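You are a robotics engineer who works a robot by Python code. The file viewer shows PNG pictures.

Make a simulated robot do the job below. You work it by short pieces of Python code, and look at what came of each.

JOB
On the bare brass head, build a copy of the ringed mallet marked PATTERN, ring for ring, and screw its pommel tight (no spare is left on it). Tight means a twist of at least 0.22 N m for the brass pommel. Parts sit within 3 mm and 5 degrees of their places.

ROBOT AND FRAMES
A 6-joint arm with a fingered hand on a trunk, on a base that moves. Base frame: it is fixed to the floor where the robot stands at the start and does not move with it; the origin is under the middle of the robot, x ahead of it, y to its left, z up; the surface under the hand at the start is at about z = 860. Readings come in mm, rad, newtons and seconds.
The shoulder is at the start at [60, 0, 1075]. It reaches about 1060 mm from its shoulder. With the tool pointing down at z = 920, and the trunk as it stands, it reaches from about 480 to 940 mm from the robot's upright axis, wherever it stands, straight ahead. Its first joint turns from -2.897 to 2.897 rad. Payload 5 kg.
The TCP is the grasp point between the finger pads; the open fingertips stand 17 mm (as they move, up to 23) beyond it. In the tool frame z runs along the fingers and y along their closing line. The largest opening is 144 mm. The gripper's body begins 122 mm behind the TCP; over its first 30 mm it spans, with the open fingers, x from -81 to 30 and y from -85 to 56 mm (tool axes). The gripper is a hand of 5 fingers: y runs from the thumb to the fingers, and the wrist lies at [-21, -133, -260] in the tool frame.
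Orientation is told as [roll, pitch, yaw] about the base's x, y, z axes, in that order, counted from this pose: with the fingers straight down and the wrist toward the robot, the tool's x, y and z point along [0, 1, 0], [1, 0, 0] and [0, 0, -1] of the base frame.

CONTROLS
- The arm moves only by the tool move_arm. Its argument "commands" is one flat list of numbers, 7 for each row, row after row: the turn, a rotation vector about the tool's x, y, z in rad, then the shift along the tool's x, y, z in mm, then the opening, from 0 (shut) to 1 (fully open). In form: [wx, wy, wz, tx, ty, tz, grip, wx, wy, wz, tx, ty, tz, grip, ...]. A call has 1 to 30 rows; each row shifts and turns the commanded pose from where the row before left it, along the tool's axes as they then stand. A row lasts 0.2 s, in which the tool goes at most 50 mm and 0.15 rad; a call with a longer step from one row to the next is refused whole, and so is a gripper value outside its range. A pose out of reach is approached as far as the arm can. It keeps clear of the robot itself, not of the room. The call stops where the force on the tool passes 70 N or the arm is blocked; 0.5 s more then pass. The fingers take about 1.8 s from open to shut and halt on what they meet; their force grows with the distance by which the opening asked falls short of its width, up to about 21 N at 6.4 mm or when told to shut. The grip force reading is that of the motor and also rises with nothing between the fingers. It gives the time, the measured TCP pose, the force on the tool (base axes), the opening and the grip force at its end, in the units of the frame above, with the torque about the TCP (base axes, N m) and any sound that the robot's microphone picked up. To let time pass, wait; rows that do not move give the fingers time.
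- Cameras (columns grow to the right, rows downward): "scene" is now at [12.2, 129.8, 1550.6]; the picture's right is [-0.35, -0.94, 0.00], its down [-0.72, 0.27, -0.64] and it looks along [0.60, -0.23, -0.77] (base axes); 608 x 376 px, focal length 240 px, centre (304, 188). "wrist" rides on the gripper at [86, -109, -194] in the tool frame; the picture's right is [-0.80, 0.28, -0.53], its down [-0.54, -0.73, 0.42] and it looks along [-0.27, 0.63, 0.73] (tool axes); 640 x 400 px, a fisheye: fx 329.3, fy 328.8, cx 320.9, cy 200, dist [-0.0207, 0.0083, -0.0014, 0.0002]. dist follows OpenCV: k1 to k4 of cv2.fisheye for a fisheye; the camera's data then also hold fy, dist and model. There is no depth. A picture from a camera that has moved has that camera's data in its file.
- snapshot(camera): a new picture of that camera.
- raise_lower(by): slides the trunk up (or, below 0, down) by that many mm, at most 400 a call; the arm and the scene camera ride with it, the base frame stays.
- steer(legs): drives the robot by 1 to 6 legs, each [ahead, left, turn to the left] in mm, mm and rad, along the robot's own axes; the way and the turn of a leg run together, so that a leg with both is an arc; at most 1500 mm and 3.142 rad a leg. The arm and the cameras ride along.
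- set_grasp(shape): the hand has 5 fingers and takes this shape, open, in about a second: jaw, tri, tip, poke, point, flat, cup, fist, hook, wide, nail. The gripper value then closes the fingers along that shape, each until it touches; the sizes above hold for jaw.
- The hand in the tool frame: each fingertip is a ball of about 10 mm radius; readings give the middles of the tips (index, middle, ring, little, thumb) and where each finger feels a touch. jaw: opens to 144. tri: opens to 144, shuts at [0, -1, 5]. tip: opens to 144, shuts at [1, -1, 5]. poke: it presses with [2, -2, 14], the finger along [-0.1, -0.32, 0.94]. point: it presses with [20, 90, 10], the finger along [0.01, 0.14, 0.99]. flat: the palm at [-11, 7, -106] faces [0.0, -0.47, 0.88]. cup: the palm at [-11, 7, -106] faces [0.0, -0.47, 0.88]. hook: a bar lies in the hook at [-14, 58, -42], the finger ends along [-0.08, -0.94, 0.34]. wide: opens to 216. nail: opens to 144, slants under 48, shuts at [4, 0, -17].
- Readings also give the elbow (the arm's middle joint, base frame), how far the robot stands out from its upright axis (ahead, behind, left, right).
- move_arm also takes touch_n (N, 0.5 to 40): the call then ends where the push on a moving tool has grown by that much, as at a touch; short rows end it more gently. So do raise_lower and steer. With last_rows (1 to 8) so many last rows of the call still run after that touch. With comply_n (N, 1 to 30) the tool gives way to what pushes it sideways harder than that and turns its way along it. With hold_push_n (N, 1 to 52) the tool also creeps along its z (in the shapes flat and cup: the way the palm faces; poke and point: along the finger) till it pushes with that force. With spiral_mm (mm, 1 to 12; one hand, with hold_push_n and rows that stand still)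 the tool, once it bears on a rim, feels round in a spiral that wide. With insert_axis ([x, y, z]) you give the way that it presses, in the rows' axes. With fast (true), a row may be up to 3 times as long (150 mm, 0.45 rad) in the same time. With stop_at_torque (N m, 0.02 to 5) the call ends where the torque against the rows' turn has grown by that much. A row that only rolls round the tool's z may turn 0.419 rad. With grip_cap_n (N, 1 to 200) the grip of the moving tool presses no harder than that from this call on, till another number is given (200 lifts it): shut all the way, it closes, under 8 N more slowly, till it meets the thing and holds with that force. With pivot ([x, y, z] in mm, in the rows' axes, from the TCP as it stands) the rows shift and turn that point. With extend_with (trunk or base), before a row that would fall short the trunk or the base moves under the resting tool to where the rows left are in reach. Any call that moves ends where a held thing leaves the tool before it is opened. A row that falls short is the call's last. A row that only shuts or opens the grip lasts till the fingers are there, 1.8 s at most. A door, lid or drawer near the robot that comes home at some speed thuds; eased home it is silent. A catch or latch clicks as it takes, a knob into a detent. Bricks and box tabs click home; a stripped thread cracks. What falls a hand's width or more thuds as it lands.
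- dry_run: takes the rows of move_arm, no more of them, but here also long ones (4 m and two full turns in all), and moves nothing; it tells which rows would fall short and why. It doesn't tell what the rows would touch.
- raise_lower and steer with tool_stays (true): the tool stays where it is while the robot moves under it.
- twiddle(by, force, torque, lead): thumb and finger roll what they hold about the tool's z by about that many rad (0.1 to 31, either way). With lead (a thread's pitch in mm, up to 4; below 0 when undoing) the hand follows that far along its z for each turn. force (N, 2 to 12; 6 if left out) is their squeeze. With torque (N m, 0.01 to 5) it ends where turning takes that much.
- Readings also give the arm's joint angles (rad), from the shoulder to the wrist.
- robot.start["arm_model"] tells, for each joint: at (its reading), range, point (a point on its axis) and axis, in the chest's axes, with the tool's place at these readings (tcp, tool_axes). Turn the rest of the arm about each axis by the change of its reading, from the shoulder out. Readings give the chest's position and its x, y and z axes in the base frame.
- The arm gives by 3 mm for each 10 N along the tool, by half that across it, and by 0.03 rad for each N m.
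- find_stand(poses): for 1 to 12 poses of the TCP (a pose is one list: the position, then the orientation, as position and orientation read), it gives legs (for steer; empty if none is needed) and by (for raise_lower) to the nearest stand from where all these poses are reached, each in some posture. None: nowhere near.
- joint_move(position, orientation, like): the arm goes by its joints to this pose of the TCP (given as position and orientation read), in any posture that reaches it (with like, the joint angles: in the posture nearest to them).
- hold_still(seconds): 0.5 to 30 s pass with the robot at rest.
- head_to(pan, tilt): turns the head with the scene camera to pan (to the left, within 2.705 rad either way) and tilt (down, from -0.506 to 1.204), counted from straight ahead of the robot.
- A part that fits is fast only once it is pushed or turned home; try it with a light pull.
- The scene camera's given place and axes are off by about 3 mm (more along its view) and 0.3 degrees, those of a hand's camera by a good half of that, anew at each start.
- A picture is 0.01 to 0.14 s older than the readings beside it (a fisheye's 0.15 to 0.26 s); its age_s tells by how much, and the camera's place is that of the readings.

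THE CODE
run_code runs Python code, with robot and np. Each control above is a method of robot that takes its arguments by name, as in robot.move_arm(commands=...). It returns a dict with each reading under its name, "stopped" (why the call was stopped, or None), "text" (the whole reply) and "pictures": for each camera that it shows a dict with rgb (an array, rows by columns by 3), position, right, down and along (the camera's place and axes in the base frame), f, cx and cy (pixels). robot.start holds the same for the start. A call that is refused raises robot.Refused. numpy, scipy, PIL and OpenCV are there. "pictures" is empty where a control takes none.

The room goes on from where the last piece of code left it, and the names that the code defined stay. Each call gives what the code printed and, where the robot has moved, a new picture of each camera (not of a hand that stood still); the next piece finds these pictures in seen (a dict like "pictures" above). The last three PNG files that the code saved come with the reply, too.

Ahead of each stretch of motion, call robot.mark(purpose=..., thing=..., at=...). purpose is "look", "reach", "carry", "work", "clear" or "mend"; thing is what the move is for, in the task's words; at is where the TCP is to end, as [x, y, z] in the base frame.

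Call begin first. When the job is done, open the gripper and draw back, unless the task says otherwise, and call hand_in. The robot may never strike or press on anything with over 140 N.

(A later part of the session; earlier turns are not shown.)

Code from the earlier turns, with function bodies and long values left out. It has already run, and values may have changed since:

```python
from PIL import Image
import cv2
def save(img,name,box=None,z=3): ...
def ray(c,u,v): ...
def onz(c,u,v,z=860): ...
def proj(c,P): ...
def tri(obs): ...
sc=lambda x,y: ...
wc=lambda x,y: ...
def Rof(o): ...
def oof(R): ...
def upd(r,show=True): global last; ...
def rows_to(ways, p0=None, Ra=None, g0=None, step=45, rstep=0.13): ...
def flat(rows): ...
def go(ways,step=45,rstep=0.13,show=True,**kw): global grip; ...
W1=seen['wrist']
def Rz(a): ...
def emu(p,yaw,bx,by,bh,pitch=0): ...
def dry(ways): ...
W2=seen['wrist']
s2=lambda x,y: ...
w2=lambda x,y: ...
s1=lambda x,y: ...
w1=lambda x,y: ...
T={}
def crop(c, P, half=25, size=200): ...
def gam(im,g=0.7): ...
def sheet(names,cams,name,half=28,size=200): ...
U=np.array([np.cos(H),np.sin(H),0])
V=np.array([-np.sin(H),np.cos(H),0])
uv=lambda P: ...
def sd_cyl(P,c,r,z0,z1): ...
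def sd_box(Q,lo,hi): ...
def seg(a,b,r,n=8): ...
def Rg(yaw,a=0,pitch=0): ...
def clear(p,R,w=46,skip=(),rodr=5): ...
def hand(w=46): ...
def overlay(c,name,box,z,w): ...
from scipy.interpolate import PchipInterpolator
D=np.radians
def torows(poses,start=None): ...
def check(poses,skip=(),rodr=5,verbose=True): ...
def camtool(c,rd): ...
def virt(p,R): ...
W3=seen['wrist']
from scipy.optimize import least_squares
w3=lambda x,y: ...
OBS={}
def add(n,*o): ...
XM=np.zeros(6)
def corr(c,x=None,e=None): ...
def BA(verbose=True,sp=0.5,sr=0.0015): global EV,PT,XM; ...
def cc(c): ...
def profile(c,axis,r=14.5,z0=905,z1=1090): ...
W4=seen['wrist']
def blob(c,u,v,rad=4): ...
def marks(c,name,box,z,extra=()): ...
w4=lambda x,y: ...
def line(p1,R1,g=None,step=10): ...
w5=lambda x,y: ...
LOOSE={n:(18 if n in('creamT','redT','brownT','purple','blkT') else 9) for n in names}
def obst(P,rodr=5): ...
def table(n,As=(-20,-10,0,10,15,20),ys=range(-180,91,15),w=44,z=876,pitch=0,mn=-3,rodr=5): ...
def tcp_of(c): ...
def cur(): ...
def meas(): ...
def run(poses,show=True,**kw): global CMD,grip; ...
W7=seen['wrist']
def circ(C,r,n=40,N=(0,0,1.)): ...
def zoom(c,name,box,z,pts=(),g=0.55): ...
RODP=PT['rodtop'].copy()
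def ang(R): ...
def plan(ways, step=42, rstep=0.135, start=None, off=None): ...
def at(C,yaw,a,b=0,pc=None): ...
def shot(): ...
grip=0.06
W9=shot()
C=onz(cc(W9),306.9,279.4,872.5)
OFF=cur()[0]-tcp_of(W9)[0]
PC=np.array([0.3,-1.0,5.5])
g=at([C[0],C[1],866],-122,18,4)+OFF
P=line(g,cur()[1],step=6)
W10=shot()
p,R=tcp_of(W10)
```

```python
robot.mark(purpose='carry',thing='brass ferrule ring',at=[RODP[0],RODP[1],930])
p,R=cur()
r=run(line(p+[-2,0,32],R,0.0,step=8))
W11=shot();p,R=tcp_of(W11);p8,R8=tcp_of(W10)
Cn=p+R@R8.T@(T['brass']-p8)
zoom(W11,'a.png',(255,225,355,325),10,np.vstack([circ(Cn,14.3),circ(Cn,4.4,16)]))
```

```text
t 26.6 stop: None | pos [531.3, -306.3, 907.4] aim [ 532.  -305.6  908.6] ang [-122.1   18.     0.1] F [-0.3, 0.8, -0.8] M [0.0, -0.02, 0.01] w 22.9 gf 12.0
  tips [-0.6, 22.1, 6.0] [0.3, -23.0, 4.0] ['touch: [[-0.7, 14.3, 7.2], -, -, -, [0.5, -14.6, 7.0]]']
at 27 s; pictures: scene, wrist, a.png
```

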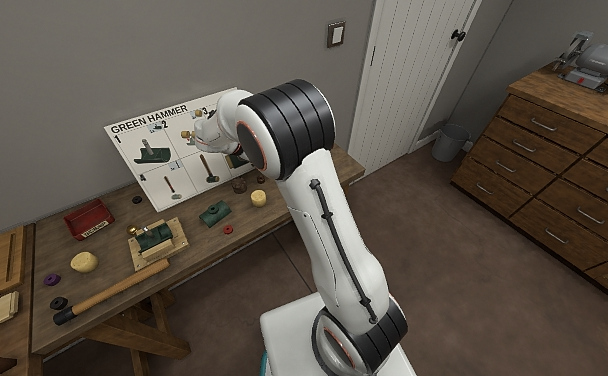

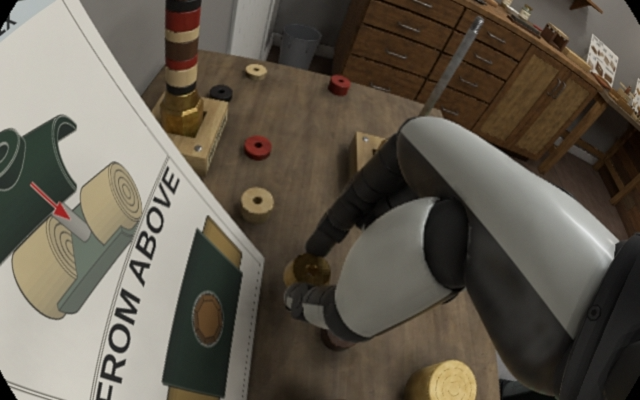

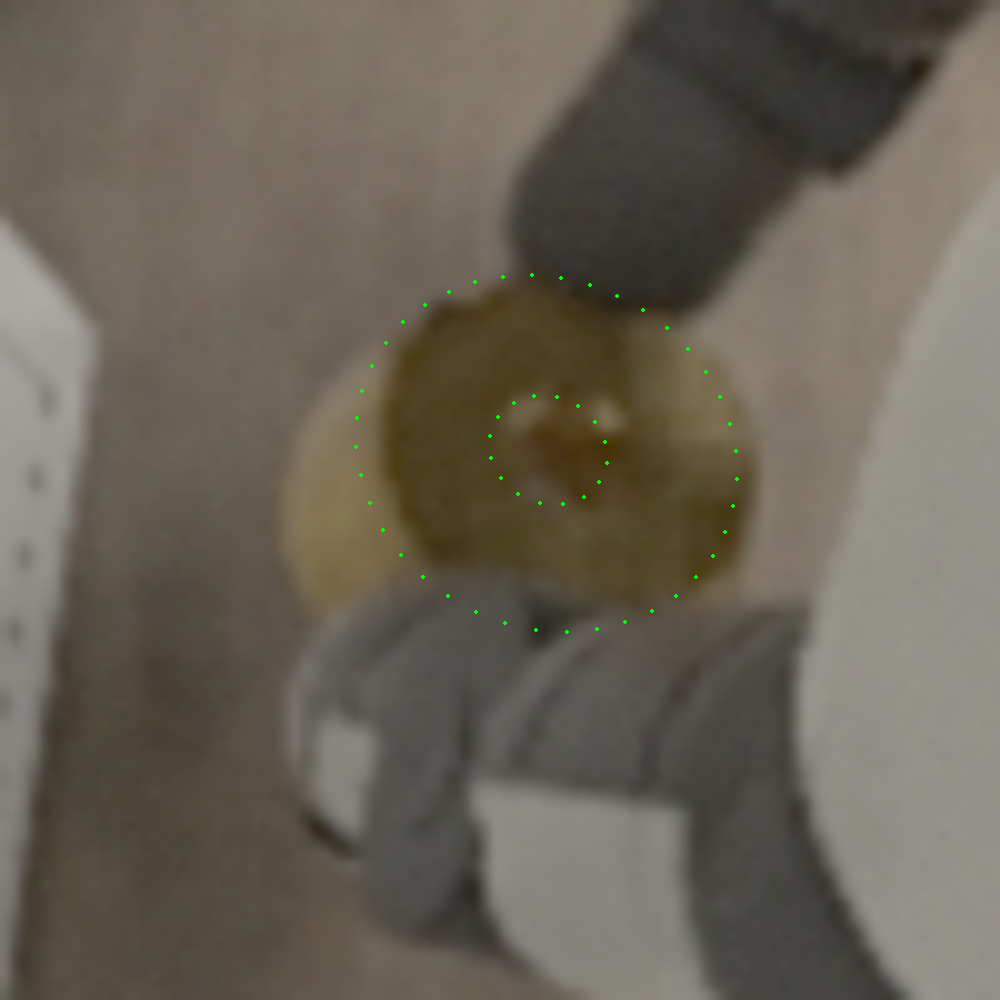

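```python
def camframe(c):
    c=cc(c);return c['position'],np.array([c['right'],c['down'],c['along']]).T
def tcp2(c):
    # TCP from the camera's (refined) pose
    return tcp_of(corr(c,np.zeros(6),EV.get(id(c))))
LOOSE.pop('brass',None)
top=onz(cc(W10),311.3,269.7,873.2);p,R=tcp2(W10)
HB=R.T@(top-[0,0,14.8]-p);HN=R.T@np.array([0,0,1.]);print(top,HB,HN)
YW=-45;R=Rg(D(YW),D(18));xh=np.array([-np.sin(D(YW)),np.cos(D(YW)),0])
e=RODP+[0,0,12]-24*xh-R@HB
P=plan([(505,-320,1030,-100,18,0,0),(455,-372,1108,-70,18,0,0),(*e,YW,18,0,0)],step=32,rstep=0.11)
if check(P): r=run(P)
W12=shot();zoom(W12,'a.png',(235,215,355,335),9,[RODP,PT['rodbase']])
```

```text
[ 536.5 -306.1  873.2] [-4.2 -0.7 18.8] [ 0.3 -0.  -0.9]
14 rows 38_br 63_br 78rod 67rod 57rod 50rod 48rod 50rod 55rod 46rod 31rod 19rod 17rod 19rod
every row is in reach
t 30.6 stop: None | pos [390.6, -440.2, 1105.5] aim [ 390.1 -437.6 1103.5] ang [-45.   17.8   0.2] F [0.6, 0.4, -0.8] M [0.0, -0.01, 0.0] w 23.2 gf 11.9
  tips [-0.6, 22.1, 6.0] [0.3, -23.0, 4.0] ['touch: [[-1.4, 15.0, 7.2], -, -, -, [0.6, -14.9, 6.0]]']
at 31 s; pictures: scene, wrist, a.png
```

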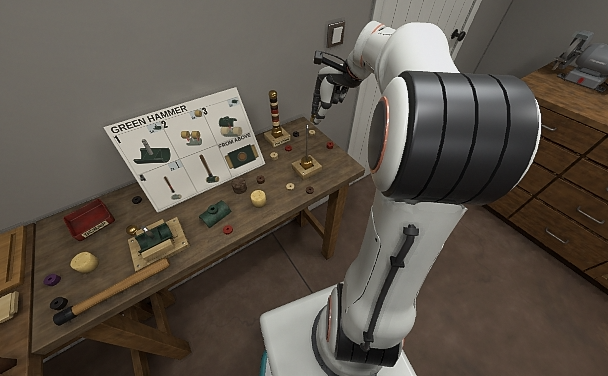

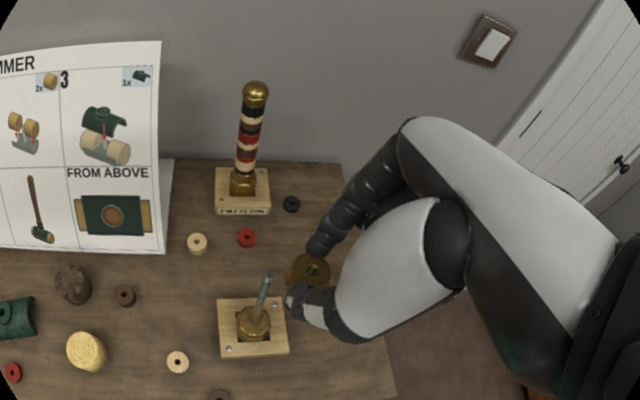

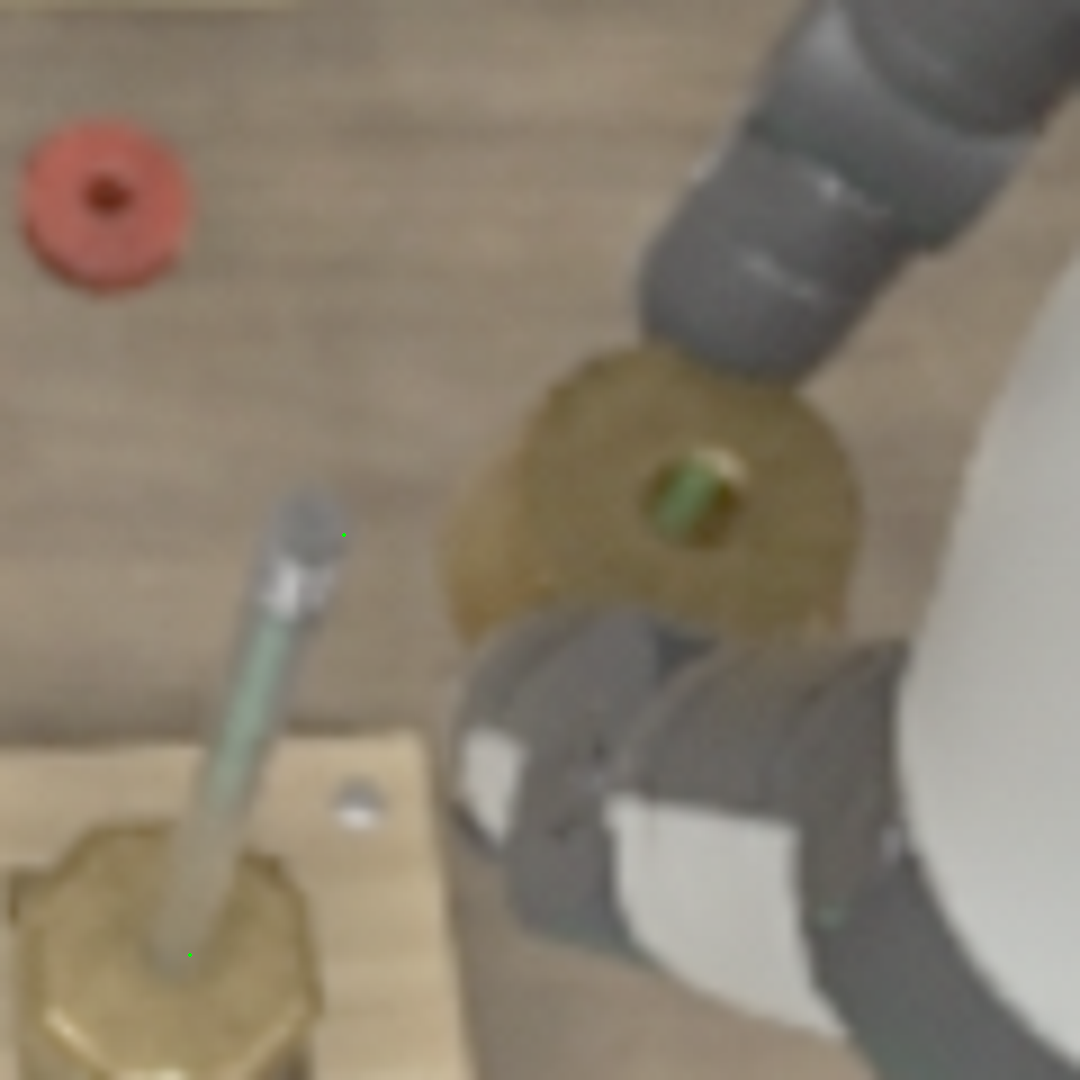

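```python
w12=lambda x,y:(W12,235+x/9-.5,215+y/9-.5)
add('rodtop',w12(310,530));add('rodbase',w12(175,957));add('screw2',w12(358,804));add('redt',w12(106,194))
def auto(c,ns,rad=3,tol=4):
    for n in ns:
        q=proj(cc(c),PT[n])[0]
        if not(8<q[0]<632 and 8<q[1]<392): continue
        o=blob(c,*q,rad=rad)
        if np.hypot(o[1]-q[0],o[2]-q[1])<tol: add(n,o)
        else: print('skip',n,q,o[1:])
auto(W12,['creamT','brownT','creamt1','redB'])
auto(W9,['creamT','redt','redT']);auto(W10,['creamT','redt','redT']);auto(W11,['creamT','redt','redT'])
BA(sp=0.9,sr=0.002)
print([(e[:3].round(1).tolist(),np.degrees(e[3:]).round(2).tolist()) for e in EV.values()])
top=onz(cc(W10),311.3,269.7,873.2);p,R=tcp2(W10);HB=R.T@(top-[0,0,14.8]-p);HT=R.T@(top-p);print(HB,HT)
p,R=tcp2(W12);RODP=PT['rodtop'].copy();tip=onz(cc(W12),*w12(310,530)[1:],RODP[2])
topnow=onz(cc(W12),*w12(694,500)[1:],(p+R@HT)[2]);print('tip',tip,'top',topnow,p+R@HT,'bottom',p+R@HB,'N',R@HN,'tcp',p,cur()[0])
zoom(W12,'a.png',(275,240,345,310),14,np.vstack([circ(topnow,14.3),circ(topnow,4.4,16),circ(topnow-[0,0,14.8],17.2)]))
```

```text
mount [ 0.3  1.4 -0.2] [-0.05, 0.05, 0.15] cost 33.0 236
{'creamT': [557.0, -391.3, 874.6], 'redt': [544.5, -468.2, 867.3], 'blkt': [579.7, -563.9, 868.5], 'creamt2': [528.7, -618.3, 866.9], 'redT': [411.2, -589.2, 875.1], 'brass': [479.6, -353.6, 872.3], 'creamt1': [399.9, -305.8, 866.2], 'brownt': [332.8, -337.3, 866.8], 'brownT': [510.3, -262.6, 873.9], 'rodtop': [408.3, -418.0, 1073.0], 'rodbase': [408.4, -418.0, 913.7], 'screw': [392.1, -377.4, 885.1], 'screw2': [425.7, -459.3, 885.6], 'pscrew': [609.1, -448.4, 886.3], 'redB': [444.4, -42.9, 866.9], 'brass2': [536.4, -306.1, 871.1]}
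[([0.0, -0.4, 0.9], [0.04, -0.02, -0.01]), ([0.2, 0.4, -1.5], [0.22, -0.01, 0.04]), ([-0.4, -0.2, 0.2], [-0.09, 0.03, -0.01]), ([-0.2, 0.3, -0.8], [0.05, 0.06, -0.01]), ([0.0, 0.5, -0.2], [0.02, -0.01, 0.04]), ([-0.8, -0.3, -0.2], [-0.03, -0.04, 0.03]), ([1.0, 1.3, -0.5], [0.07, -0.03, 0.01]), ([-0.2, -0.7, 0.1], [-0.06, -0.02, -0.36]), ([0.1, 1.0, 0.4], [-0.05, 0.06, 0.01]), ([0.5, -0.6, 0.3], [-0.03, -0.02, -0.03]), ([-0.1, -0.8, 0.8], [-0.1, 0.02, -0.04])]
[-4.8 -0.3 18.9] [-0.2 -0.4  4.8]
tip [ 408.3 -417.9 1073. ] top [ 390.8 -440.8 1099.6] [ 391.1 -440.7 1099.6] bottom [ 391.1 -440.7 1084.8] N [ 0. -0.  1.] tcp [ 390.5 -441.9 1104.2] [ 390.1 -437.6 1103.5]
at 31 s; pictures: a.png
```

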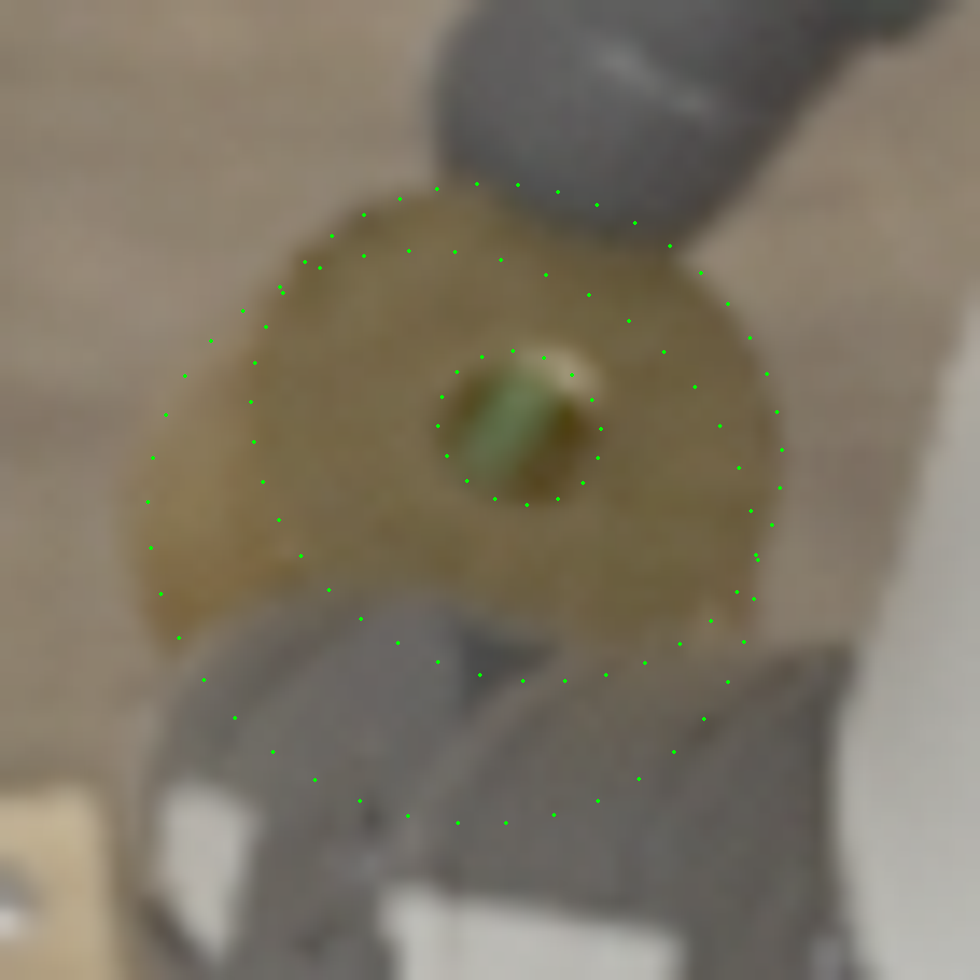

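```python
p,R=cur();R=Rg(D(YW),D(18))
r=run([(p+[10,13,-2],R,0),(p+[17.6,22.6,-6.5],R,0),(p+[17.6,22.6,-6.5],R,0)])
W13=shot();print('moved',tcp_of(W13)[0]-tcp_of(W12)[0],ang(tcp_of(W13)[1]).round(2).tolist(),ang(tcp_of(W12)[1]).round(2).tolist())
def localize(c,ns,e0=None,rad=3,sp=0.9,sr=0.002,show=True,extra=()):
    e0=np.zeros(6) if e0 is None else e0;ob=list(extra)
    for n in ns:
        q=proj(corr(c,None,e0),PT[n])[0]
        if not(8<q[0]<632 and 8<q[1]<392): continue
        o=blob(c,*q,rad=rad)
        if np.hypot(o[1]-q[0],o[2]-q[1])<4: ob.append((n,o[1],o[2]))
    P=np.array([PT[o[0]] for o in ob]);Q=np.array([o[1:] for o in ob])
    f=lambda e:np.r_[(e-e0)[:3]/sp,(e-e0)[3:]/sr,((proj(corr(c,None,e),P)-Q)/0.3).ravel()]
    so=least_squares(f,e0+1e-9,x_scale='jac',loss='soft_l1');EV[id(c)]=so.x
    if show: print('loc',so.x[:3],np.degrees(so.x[3:]).round(2).tolist(),[(o[0],(so.fun[6+2*i:8+2*i]*.3).round(1).tolist()) for i,o in enumerate(ob)])
localize(W13,['creamT','redt','brownT','creamt1','redB'],EV[id(W12)])
p,R=tcp2(W13);print('tcp',p,'moved',p-tcp2(W12)[0]);topnow=onz(cc(W13),*w12(694,500)[1:],(p+R@HT)[2]+0.6);print(topnow,RODP)
zoom(W13,'a.png',(245,235,355,365),9,[RODP+[0,0,-k] for k in range(0,160,10)]+[PT['screw'],PT['screw2']])
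S=robot.snapshot(camera='scene')['pictures']['scene'];save(gam(S['rgb']),'b.png',(280,80,340,180),10)
```

```text
t 31.4 stop: None | pos [407.5, -415.9, 1098.2] aim [ 407.7 -415.  1097. ] ang [-44.9  17.7   0.1] F [-0.9, -0.5, -0.8] M [-0.03, 0.0, 0.02] w 23.2 gf 12.5
  tips [-0.4, 21.4, 6.3] [1.7, -24.2, 4.6] ['touch: [[-1.3, 14.8, 6.5], -, -, -, [0.7, -14.9, 6.0]]']
moved [16.7 25.6 -6.6] [-44.95, 17.88, 0.28] [-44.97, 18.14, 0.26]
loc [-0.8 -3.2  0.1] [-0.37, 0.06, -0.45] [('redt', [0.2, 0.0])]
tcp [ 406.1 -420.1 1098.1] moved [15.7 21.9 -6.2]
[ 406.3 -418.7 1094. ] [ 408.3 -418.  1073. ]
at 31 s; pictures: scene, wrist, a.png, b.png
```

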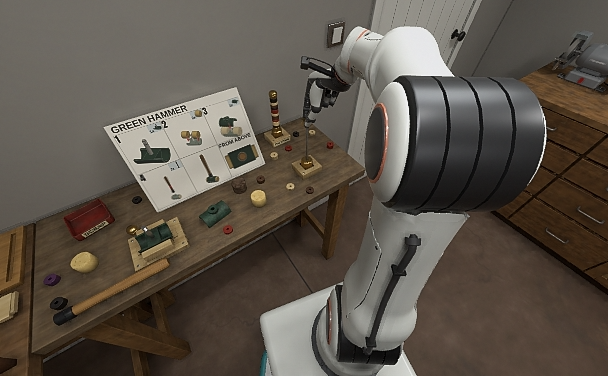

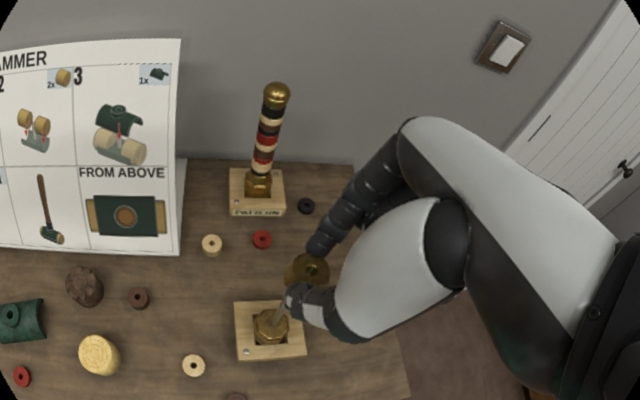

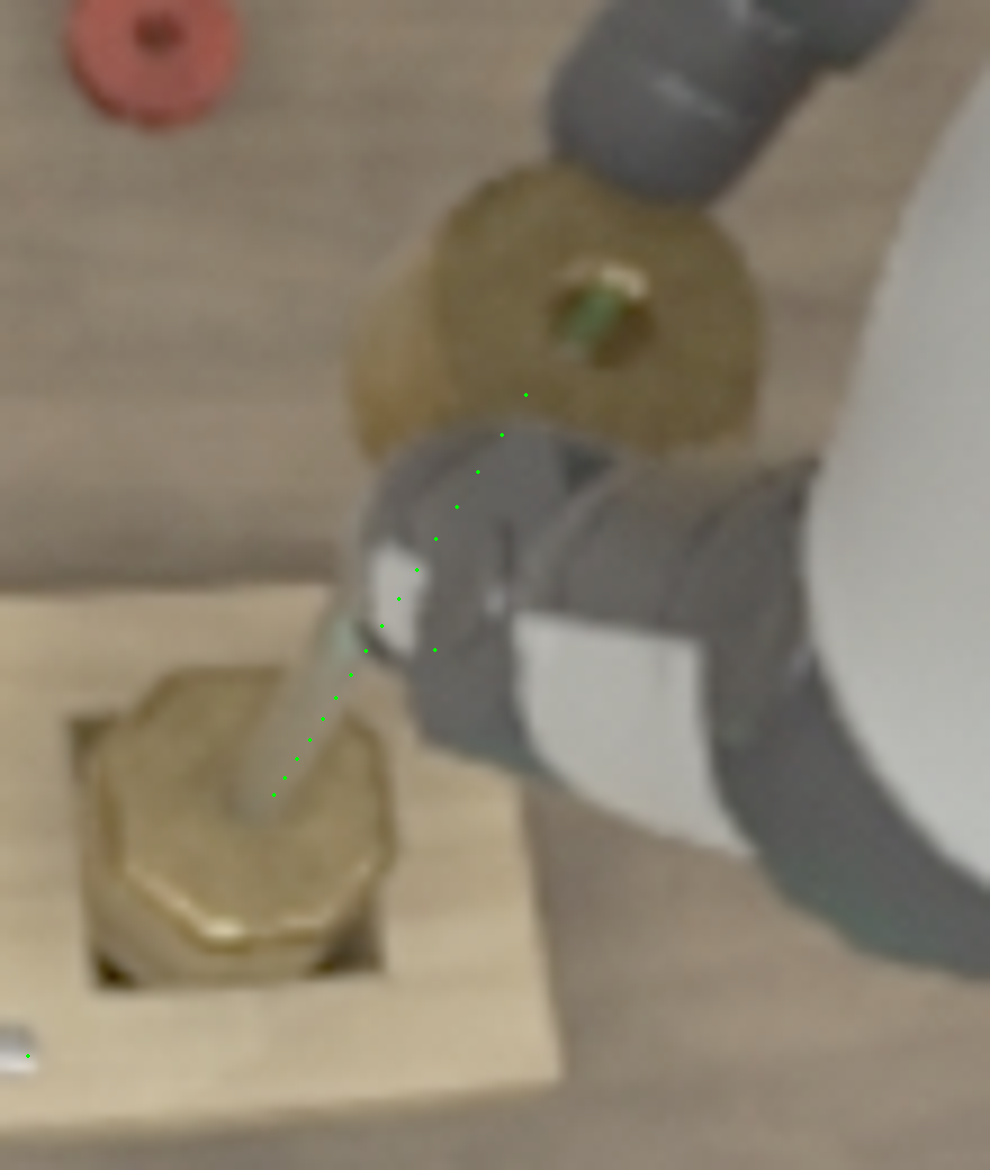

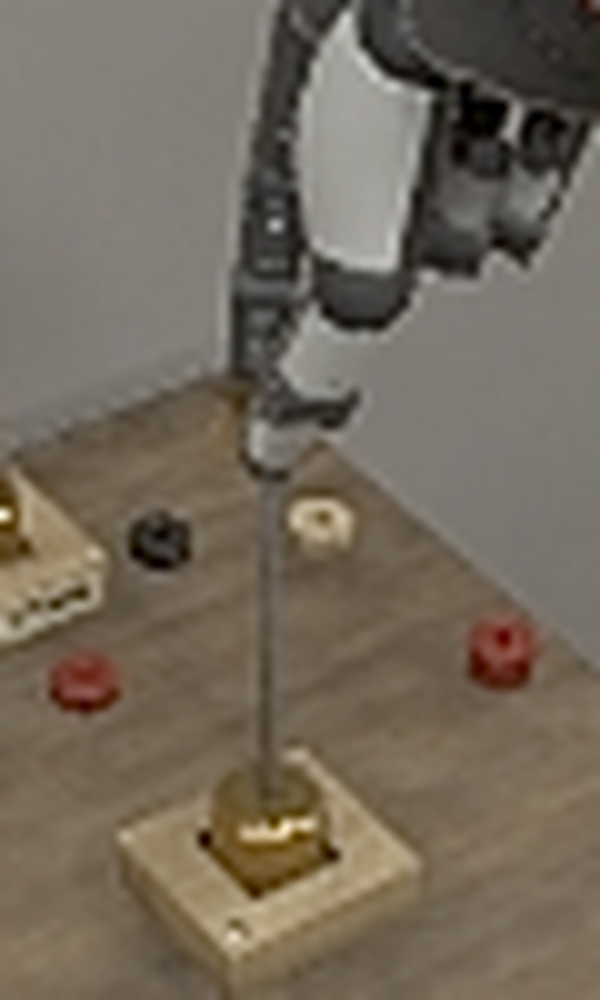

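```python
def gray(c):
    if '_g' not in c: c['_g']=np.sqrt(c['rgb'].astype(np.float32).mean(2))
    return c['_g']
def handmask():
    m=np.zeros((400,640),np.uint8)
    cv2.fillPoly(m,[np.array([(272,250),(296,235),(315,185),(395,110),(450,110),(640,230),(640,400),(530,400),(470,310),(365,365),(275,350)])],1)
    yy,xx=np.mgrid[:400,:640];m[np.hypot(xx-321,yy-200)>335]=1
    return m
HM=handmask()
def match(P,N,ref,c,half=7,srch=8,cpose=None):
    cr=cc(ref);cn=cc(c) if cpose is None else cpose
    q=proj(cn,P)[0]
    if not(12<q[0]<628 and 12<q[1]<388) or HM[int(q[1]),int(q[0])]: return None
    if (P-cn['position'])@cn['along']<0: return None
    # homography-like local warp new image -> ref image via the plane
    def back(u,v):
        d=ray(cn,u,v);X=cn['position']+d*((P-cn['position'])@N)/(d@N);return proj(cr,X)[0]
    b0=back(*q);A=np.c_[(back(q[0]+2,q[1])-back(q[0]-2,q[1]))/4,(back(q[0],q[1]+2)-back(q[0],q[1]-2))/4]
    sv=np.linalg.svd(A)[1]
    if sv[0]>2.3 or sv[1]<0.42: return None
    k=np.arange(-half,half+1.);X,Y=np.meshgrid(k,k)
    tp=cv2.remap(gray(ref),(b0[0]+A[0,0]*X+A[0,1]*Y).astype(np.float32),(b0[1]+A[1,0]*X+A[1,1]*Y).astype(np.float32),cv2.INTER_CUBIC)
    for sr_ in (srch,2):
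        k=np.arange(-half-sr_,half+sr_+1.);X,Y=np.meshgrid(k,k)
        im=cv2.remap(gray(c),(q[0]+X).astype(np.float32),(q[1]+Y).astype(np.float32),cv2.INTER_CUBIC)
        M=cv2.matchTemplate(im,tp,cv2.TM_CCOEFF_NORMED);i,j=np.unravel_index(M.argmax(),M.shape)
        if i in(0,M.shape[0]-1) or j in(0,M.shape[1]-1): return None
        z=M[i-1:i+2,j-1:j+2].astype(float);gx=(z[1,2]-z[1,0])/2;gy=(z[2,1]-z[0,1])/2
        Hh=np.array([[z[1,2]-2*z[1,1]+z[1,0],(z[2,2]+z[0,0]-z[0,2]-z[2,0])/4],[0,z[2,1]-2*z[1,1]+z[0,1]]]);Hh[1,0]=Hh[0,1]
        if np.linalg.det(Hh)<1e-5: return None
        dd=np.clip(-np.linalg.solve(Hh,[gx,gy]),-1,1);q=q+[j-sr_+dd[0],i-sr_+dd[1]]
    return (q[0],q[1],M.max()) if M.max()>0.85 else None
LM={}
b0=onz(cc(W12),165,253,859);b1=np.array([679.2,-368.2,1134.3]);NB=np.cross(V,b1-b0);NB/=np.linalg.norm(NB);print(uv(b0),NB)
def onplane(c,u,v,P,N): c=cc(c);d=ray(c,u,v);return c['position']+d*((P-c['position'])@N)/(d@N)
m=np.zeros((400,640),np.uint8);cv2.fillPoly(m,[np.array([(25,75),(150,52),(156,243),(15,240)])],1)
for i,q in enumerate(cv2.goodFeaturesToTrack(gray(W12),24,0.03,14,mask=m,blockSize=7)[:,0]):
    n='b%d'%i;PT[n]=onplane(W12,*q,b0,NB);LM[n]=(NB,W12);OBS[n]=[(W12,float(q[0]),float(q[1]))]
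Z=np.array([0,0,1.])
for n,(u,v,z) in dict(k1=(217.3,299,885.5),k2=(220.5,357.5,885.5),k3=(289.5,352,885.5),k4=(215.5,168,885.5),k5=(267,168,885.5),g1=(86,350,902),g2=(6,313,893),tc=(343,164,858.4)).items():
    PT[n]=onz(cc(W12),u,v,z);LM[n]=(Z,W12);OBS[n]=[(W12,u,v)]
PT['lab']=onplane(W12,243,212,703*U,U);LM['lab']=(U,W12);OBS['lab']=[(W12,243,212)]
for n in ['creamT','redt','brownT','creamt1','redB','blkt','screw','screw2','pscrew']:
    q=[o for o in OBS[n] if o[0] is W12]
    if not q: add(n,(W12,*proj(cc(W12),PT[n])[0]))
    LM[n]=(Z,W12)
EV.pop(id(W13))
for c in (W13,W2,W3,W1,W7,W10,W4):
    k=0
    for n,(N,ref) in LM.items():
        if any(o[0] is c for o in OBS[n]): continue
        o=[o for o in OBS[n] if o[0] is ref][0];Pn=onplane(ref,o[1],o[2],PT[n],N)
        q=match(Pn,N,ref,c,srch=9)
        if q: add(n,(c,q[0],q[1]));k+=1
    print(k,end=' ')
old=dict(PT);BA(verbose=False,sp=0.9,sr=0.003);PT={**old,**PT}
print('mount',XM[:3],np.degrees(XM[3:]).round(2).tolist(),PT['rodtop'],PT['rodbase'])
for c in (W12,W13): print(EV[id(c)][:3],np.degrees(EV[id(c)][3:]).round(2).tolist(),tcp2(c)[0],ang(tcp2(c)[1]).round(2).tolist(),np.median([np.linalg.norm(proj(cc(c),PT[n])[0]-o[1:]) for n in OBS for o in OBS[n] if o[0] is c and len(OBS[n])>1]))
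```

```text
[ 639.2 -146.1  859. ] [ 0.9 -0.3 -0.4]
35 19 15 14 3 2 2 mount [ 1.   0.9 -1. ] [-0.08, 0.04, 0.08] [ 408.4 -417.5 1073.8] [ 408.4 -417.3  914.7]
[-0.1 -0.3  0.3] [0.03, -0.07, -0.35] [ 390.8 -441.1 1104.3] [-45.33, 18.21, 0.23] 0.07655005863996853
[-3.  -5.   2.5] [-0.14, 0.08, -0.03] [ 404.6 -420.6 1100.1] [-44.98, 17.72, 0.23] 0.07277013688383291
at 31 s; pictures: none, as the robot has not moved
```

```python
def refP(n):
    N,ref=LM[n];o=[o for o in OBS[n] if o[0] is ref][0];return onplane(ref,o[1],o[2],PT[n],N)
def localize(c,show=True,sp=1.5,sr=0.004):
    e=np.zeros(6)
    for it,srch in enumerate((9,3)):
        ob=[]
        for n,(N,ref) in LM.items():
            Pn=refP(n);q=match(Pn,N,ref,c,srch=srch,cpose=corr(c,None,e))
            if q: ob.append((Pn,q[:2]))
        if len(ob)<3: print('few landmarks',len(ob));break
        P=np.array([o[0] for o in ob]);Q=np.array([o[1] for o in ob])
        f=lambda e:np.r_[e[:3]/sp,e[3:]/sr,((proj(corr(c,None,e),P)-Q)/0.2).ravel()]
        so=least_squares(f,e+1e-9,x_scale='jac',loss='cauchy' if it else 'soft_l1');e=so.x
    EV[id(c)]=e;KEEP.append(c)
    if show and len(ob)>=3:
        cov=np.linalg.inv(so.jac.T@so.jac)
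        print('loc n',len(ob),'e',e[:3],np.degrees(e[3:]).round(2).tolist(),'med px',np.median(np.abs(so.fun[6:]))*.2,'sd',np.sqrt(np.diag(cov))[:3],'tcp',tcp2(c)[0],ang(tcp2(c)[1]).round(2).tolist())
KEEP=[]
W14=shot()
for c in (W13,seen['wrist'],W14): print(c['position'],c['age_s'],np.abs(c['rgb'].astype(float)-W13['rgb']).mean());localize(c)
Bp=np.array([PT['b%d'%i] for i in range(24)]);print(((Bp-b0)@NB).round(1),[len(OBS['b%d'%i]) for i in range(24)])
```

```text
[ 348.  -322.4 1309.3] 0.237 0.0
loc n 36 e [-3.4 -5.5  2.4] [-0.09, 0.03, -0.01] med px 0.047030730947810184 sd [0.7 0.4 0.5] tcp [ 404.4 -420.8 1099.9] [-44.96, 17.79, 0.23]
[ 348.  -322.4 1309.3] 0.237 4.76263671875
loc n 36 e [-3.4 -5.5  2.4] [-0.09, 0.03, -0.01] med px 0.04826534317372477 sd [0.7 0.5 0.5] tcp [ 404.4 -420.9 1099.9] [-44.95, 17.79, 0.24]
[ 348.  -322.4 1309.3] 0.237 7.81191015625
loc n 36 e [-3.3 -5.5  2.4] [-0.09, 0.04, -0.01] med px 0.04538938707149498 sd [0.7 0.5 0.5] tcp [ 404.5 -420.9 1099.9] [-44.95, 17.79, 0.24]
[27.7  9.1  9.5 14.2  9.4 26.7  9.  20.6 -0.2 17.6  5.3  8.  -1.  -2.7
 24.5 28.9  4.9 -0.8 19.  19.2 16.5 16.8 15.  13. ] [2, 4, 5, 4, 5, 2, 4, 2, 4, 3, 5, 4, 5, 4, 2, 2, 4, 5, 3, 3, 3, 3, 3, 4]
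at 31 s; pictures: none, as the robot has not moved
```

```python
c0=Bp.mean(0);n_=np.linalg.svd(Bp-c0)[2][2];print(n_.round(3).tolist(),((Bp-c0)@n_).round(1))
print([uv(p).round().tolist() for p in Bp])
print({n:PT[n].round(1).tolist() for n in PT if not(n[0]=='b' and n[1:].isdigit())})
print([(n,np.round([np.linalg.norm(proj(cc(o[0]),PT[n])[0]-o[1:]) for o in OBS[n]],1).tolist()) for n in OBS if max(np.linalg.norm(proj(cc(o[0]),PT[n])[0]-o[1:]) for o in OBS[n])>0.8])
Image.fromarray(np.vstack([gam(W12['rgb']),gam(W2['rgb'])])).resize((1280,1600)).save('a.png')
```

```text
[0.815, -0.265, -0.516] [ 3.  -0.7 -0.5 -2.3 -0.1  0.7 -1.3  2.2  1.2 -0.7  0.4 -0.6 -0.5  1.8
 -0.   4.  -0.6  1.2 -1.9 -1.8 -0.6 -1.7 -0.9 -0.4]
[[765.0, -8.0, 1075.0], [699.0, -84.0, 973.0], [701.0, -15.0, 976.0], [726.0, -81.0, 1020.0], [699.0, -39.0, 972.0], [766.0, -129.0, 1081.0], [700.0, -126.0, 976.0], [737.0, -99.0, 1030.0], [658.0, 72.0, 902.0], [735.0, -39.0, 1032.0], [681.0, -27.0, 941.0], [697.0, 65.0, 970.0], [657.0, -127.0, 901.0], [645.0, 49.0, 879.0], [761.0, 32.0, 1076.0], [765.0, -99.0, 1073.0], [682.0, -113.0, 943.0], [654.0, -28.0, 894.0], [743.0, -76.0, 1048.0], [744.0, -51.0, 1050.0], [732.0, 67.0, 1027.0], [736.0, 39.0, 1036.0], [726.0, 44.0, 1018.0], [716.0, 51.0, 1001.0]]
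{'creamT': [556.8, -390.4, 875.9], 'redt': [544.3, -467.4, 868.4], 'blkt': [579.8, -562.9, 869.6], 'creamt2': [528.7, -617.3, 867.9], 'redT': [411.3, -588.3, 876.1], 'brass': [479.5, -353.1, 873.1], 'creamt1': [399.8, -305.1, 867.4], 'brownt': [332.9, -336.8, 867.9], 'brownT': [510.1, -261.9, 875.3], 'rodtop': [408.4, -417.5, 1073.8], 'rodbase': [408.4, -417.3, 914.7], 'screw': [392.2, -376.7, 886.3], 'screw2': [425.8, -458.6, 886.4], 'pscrew': [609.1, -447.4, 887.6], 'redB': [443.9, -42.3, 868.9], 'brass2': [536.3, -305.4, 872.9], 'k1': [459.3, -388.5, 885.3], 'k2': [384.1, -362.1, 882.1], 'k3': [356.9, -448.5, 884.1], 'k4': [675.1, -458.3, 884.7], 'k5': [641.3, -538.8, 896.1], 'g1': [440.6, -195.7, 902.0], 'g2': [522.8, -67.1, 893.0], 'tc': [633.6, -701.5, 864.7], 'lab': [587.3, -478.0, 868.8]}
[('brownT', [0.3, 0.3, 0.3, 1.5, 0.1, 0.2, 0.1, 0.1]), ('pscrew', [0.1, 0.7, 0.2, 0.1, 0.1, 0.4, 1.3]), ('k2', [0.1, 0.2, 0.4, 0.8]), ('g1', [0.9]), ('g2', [1.0]), ('tc', [0.4, 0.0, 1.8, 0.7]), ('lab', [0.1, 0.1, 1.1, 0.2])]
at 31 s; pictures: a.png
```

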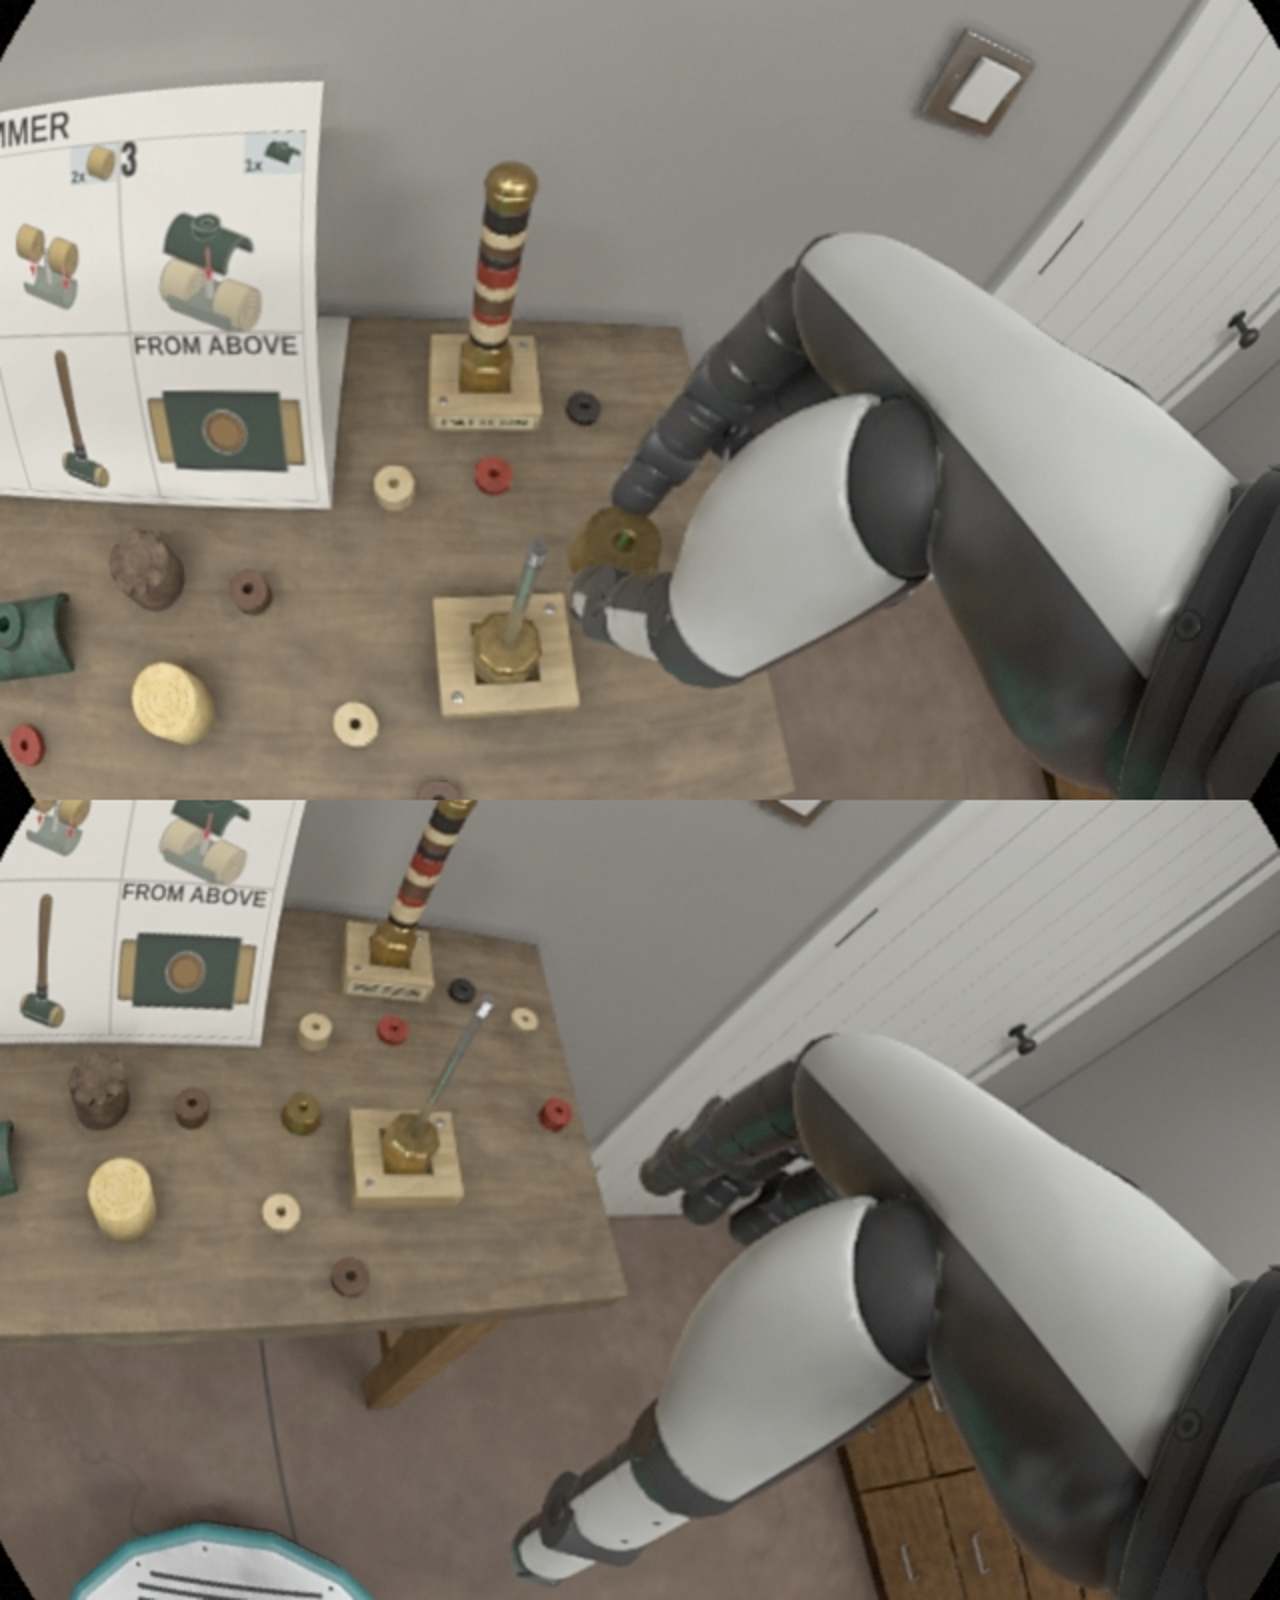

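```python
for n in ('g1','g2','k5','tc','lab'): LM.pop(n);OBS.pop(n);PT.pop(n)
for n,a,b in [('knob',(621,164),(511,119)),('hinge',(521,135),(418.5,72)),('hinge2',(541,111),(438,55)),('sw',(494,67),(403,12.5))]:
    P,e=tri([(cc(W12),*a),(cc(W2),*b)]);print(n,uv(P),e);PT[n]=P;LM[n]=(U,W12);OBS[n]=[(W12,*a),(W2,*b)]
uw=PT['sw']@U
for i,q in enumerate([(461,55),(484,16),(516,31),(490,29),(495,61)]):
    n='sw%d'%i;PT[n]=onplane(W12,*q,uw*U,U);LM[n]=(U,W12);OBS[n]=[(W12,*q)]
HM[120:190,590:640]=0
Bp=np.array([PT['b%d'%i] for i in range(24)]);gd=np.array([len(OBS['b%d'%i])>2 for i in range(24)]);c0=Bp[gd].mean(0);NB=np.linalg.svd(Bp[gd]-c0)[2][2]
for i in range(24):
    n='b%d'%i;LM[n]=(NB,W12);PT[n]=onplane(W12,*OBS[n][0][1:],c0,NB)
localize(W14)
print('board corners',uv(onplane(W12,161.5,40.5,c0,NB)),uv(onplane(W12,165.5,253.5,c0,NB)))
def ringtop(c,px,HT):
    p,R=tcp2(c);return onz(cc(c),*px,(p+R@HT)[2])
RODP=onz(cc(W12),*w12(310,530)[1:],PT['rodtop'][2]);print('tip',RODP)
localize(W10);top=onz(cc(W10),311.3,269.7,875.3);p,R=tcp2(W10);HT=R.T@(top-p);print(HT)
print(ringtop(W12,w12(694,500)[1:],HT),ringtop(W14,(245+603/9-.5,235+316/9-.5),HT))
zoom(W14,'a.png',(245,235,355,365),9,[RODP+[0,0,-k] for k in range(0,160,10)]+[PT['screw'],PT['screw2']])
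```

```text
knob [  825.9 -1628.4  1010.8] [array([ 0.2, -0.2]), array([-0.2,  0.1])]
hinge [ 833.2 -885.7 1006.6] [array([-0.1,  0. ]), array([ 0.1, -0. ])]
hinge2 [ 837.1 -892.4 1087.3] [array([ 0.1, -0.1]), array([-0.1,  0. ])]
sw [ 831.7 -669.1 1148. ] [array([ 0.4, -0.2]), array([-0.3,  0. ])]
loc n 43 e [-2.2 -6.5  2.9] [0.01, 0.19, 0.07] med px 0.06325288232567061 sd [0.4 0.2 0.3] tcp [ 405.2 -421.4 1100. ] [-44.88, 17.76, 0.42]
board corners [ 785.8 -145.6 1121.8] [ 636.  -146.8  864.6]
tip [ 408.4 -417.6 1073.8]
loc n 4 e [1.1 0.4 0.5] [-0.01, 0.19, -0.09] med px 0.0772992706284441 sd [0.8 0.6 1. ] tcp [ 534.8 -305.2  878.3] [-122.16, 18.08, -0.07]
[-0.1 -0.7  3.1]
[ 390.6 -440.2 1101.3] [ 405.3 -420.5 1097. ]
at 31 s; pictures: a.png
```

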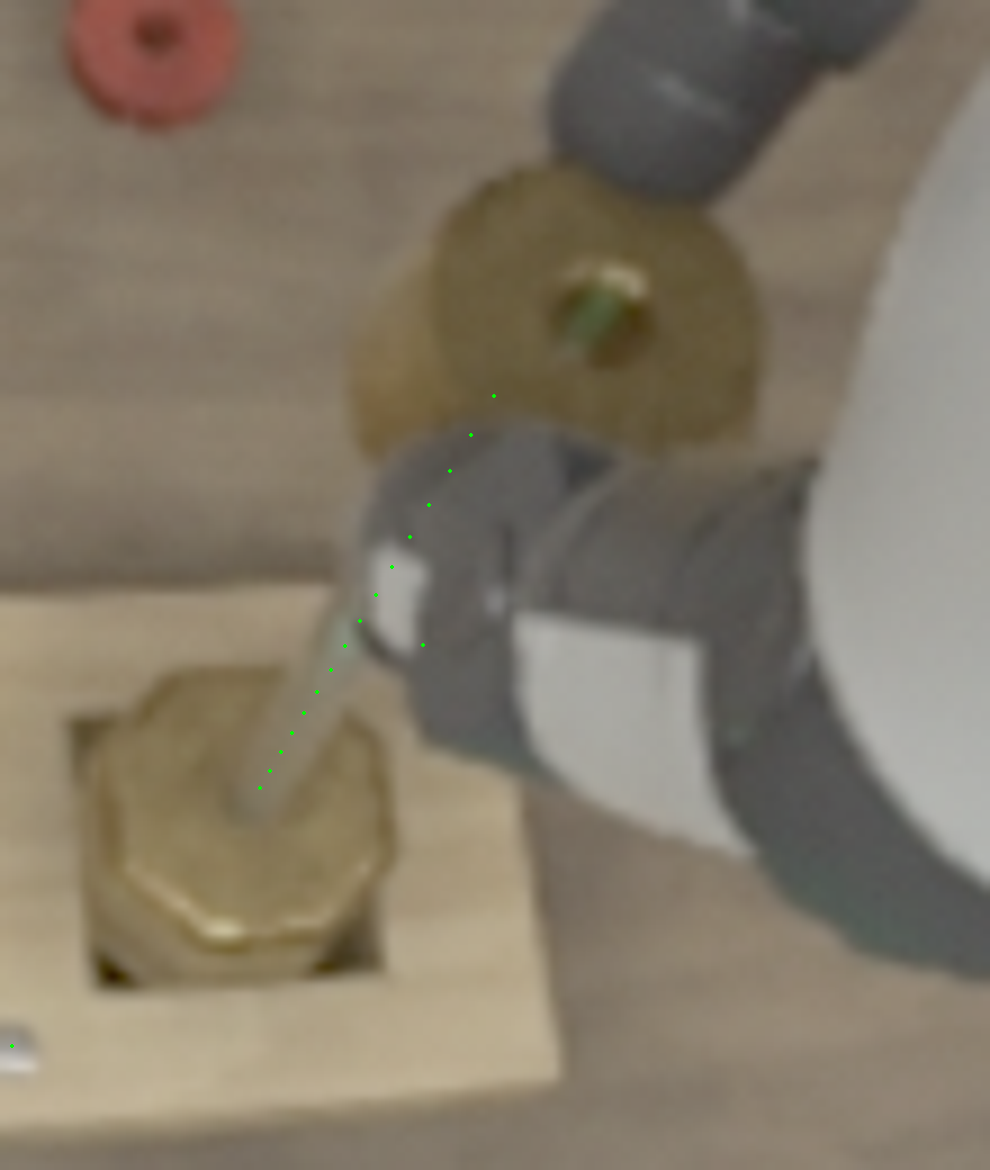

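```python
r=upd(robot.hold_still(seconds=0.5))
W15=shot();print(W15['position'],W15['age_s']);localize(W15)
print(ringtop(W15,(245+603/9-.5,235+316/9-.5),HT),RODP,cur()[0],tcp_of(W15)[0])
zoom(W15,'a.png',(245,235,355,365),9,[RODP+[0,0,-k] for k in range(0,160,10)]+[PT['screw'],PT['screw2']])
```

```text
{'stopped': None, 't': 31.9, 'position': [407.6, -416.3, 1098.1], 'orientation': [0.317, 0.002, -0.786], 'force': [-0.7, -0.1, -1.4], 'torque': [0.0, 0.01, 0.01], 'gripper_width': 23.2, 'gripper_force': 12.2}
[ 347.  -325.2 1308.7] 0.244
loc n 41 e [2.2 1.2 1. ] [-0.13, 0.36, 0.09] med px 0.05768181850001497 sd [0.4 0.2 0.3] tcp [ 409.2 -416.1 1097.5] [-44.96, 18.01, 0.37]
[ 409.3 -415.2 1094.5] [ 408.4 -417.6 1073.8] [ 407.7 -415.  1097. ] [ 408.2 -416.8 1096.7]
at 32 s; pictures: scene, wrist, a.png
```

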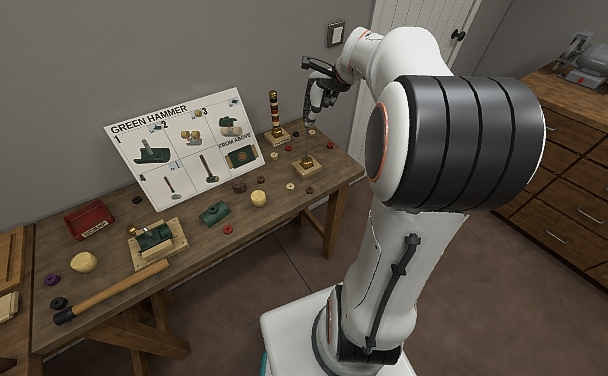

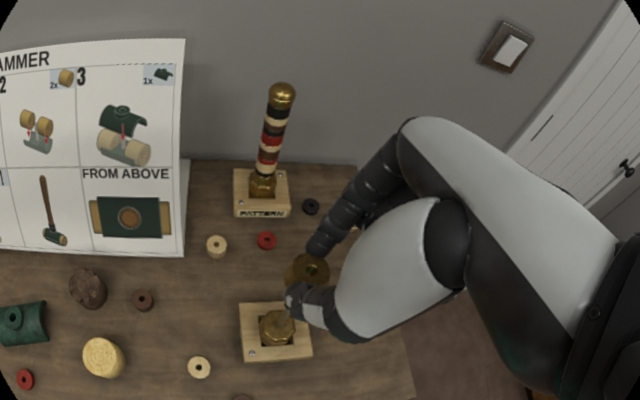

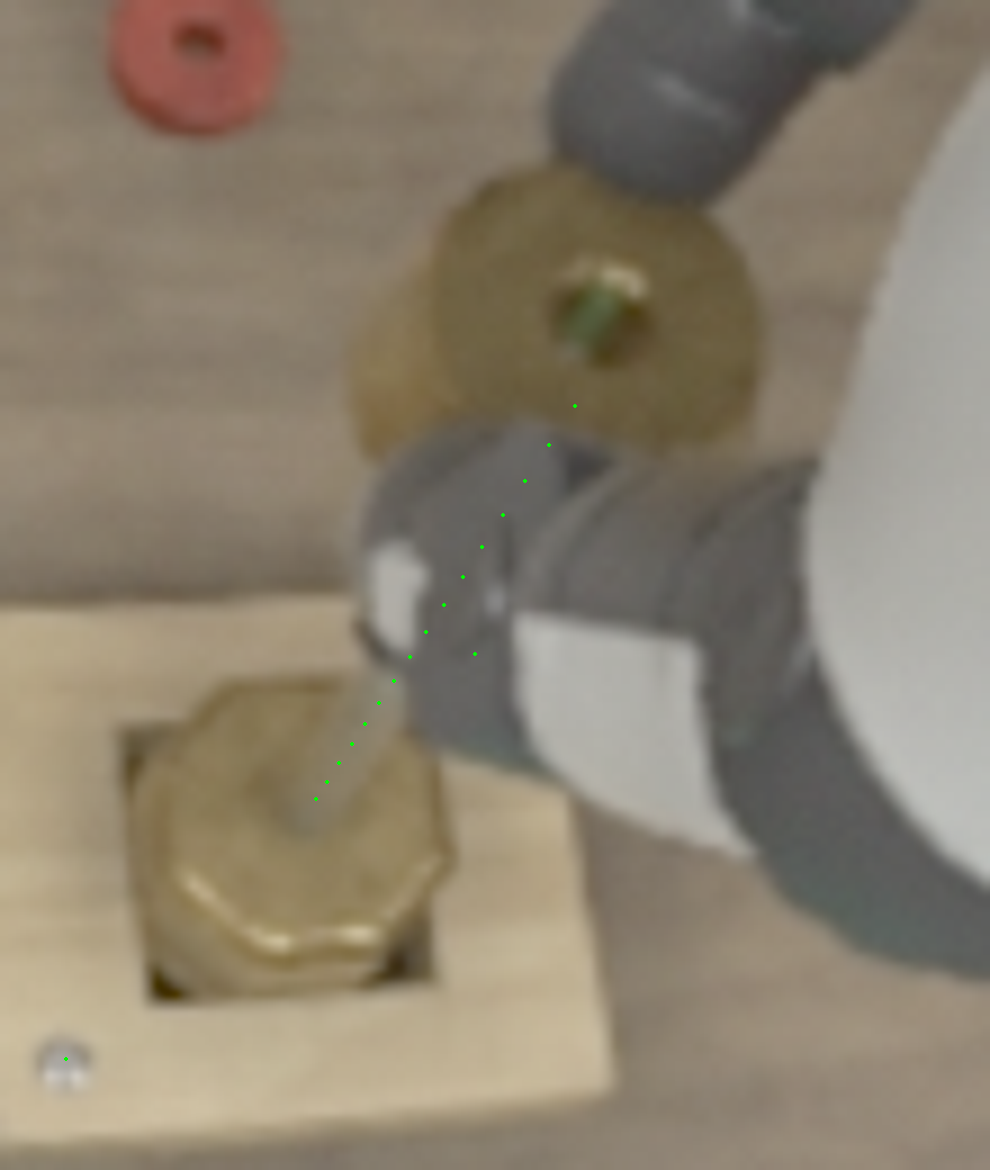

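```python
p,R=cur();q=p+[-0.9,-2.4,0]
poses=[(q+[0,0,-1],R,0),(q+[0,0,-2],R,0)]+[(q+[0,0,-k],R,0) for k in (5,8,12,16,21,26)]
r=run(poses,touch_n=3)
```

```text
t 33.2 stop: stopped in row 4: the force on the tool changed by as much as was asked; the commanded pose now lies on the row's line, as far along as the tool got | pos [407.4, -418.0, 1095.0] aim [ 406.8 -417.4 1071. ] ang [-45.   18.2   0.1] F [0.2, -0.7, -0.9] M [-0.01, -0.01, 0.0] w 23.2 gf 11.3
  tips [-0.4, 21.4, 6.3] [1.7, -24.2, 4.6] ['touch: [[-1.0, 13.8, 7.0], -, -, -, [1.8, -15.7, 6.6]]', "stopped in row 4: the force on the tool changed by as much as was asked; the commanded pose now lies on the row's line, as far along as the tool got"]
at 33 s; pictures: scene, wrist
```

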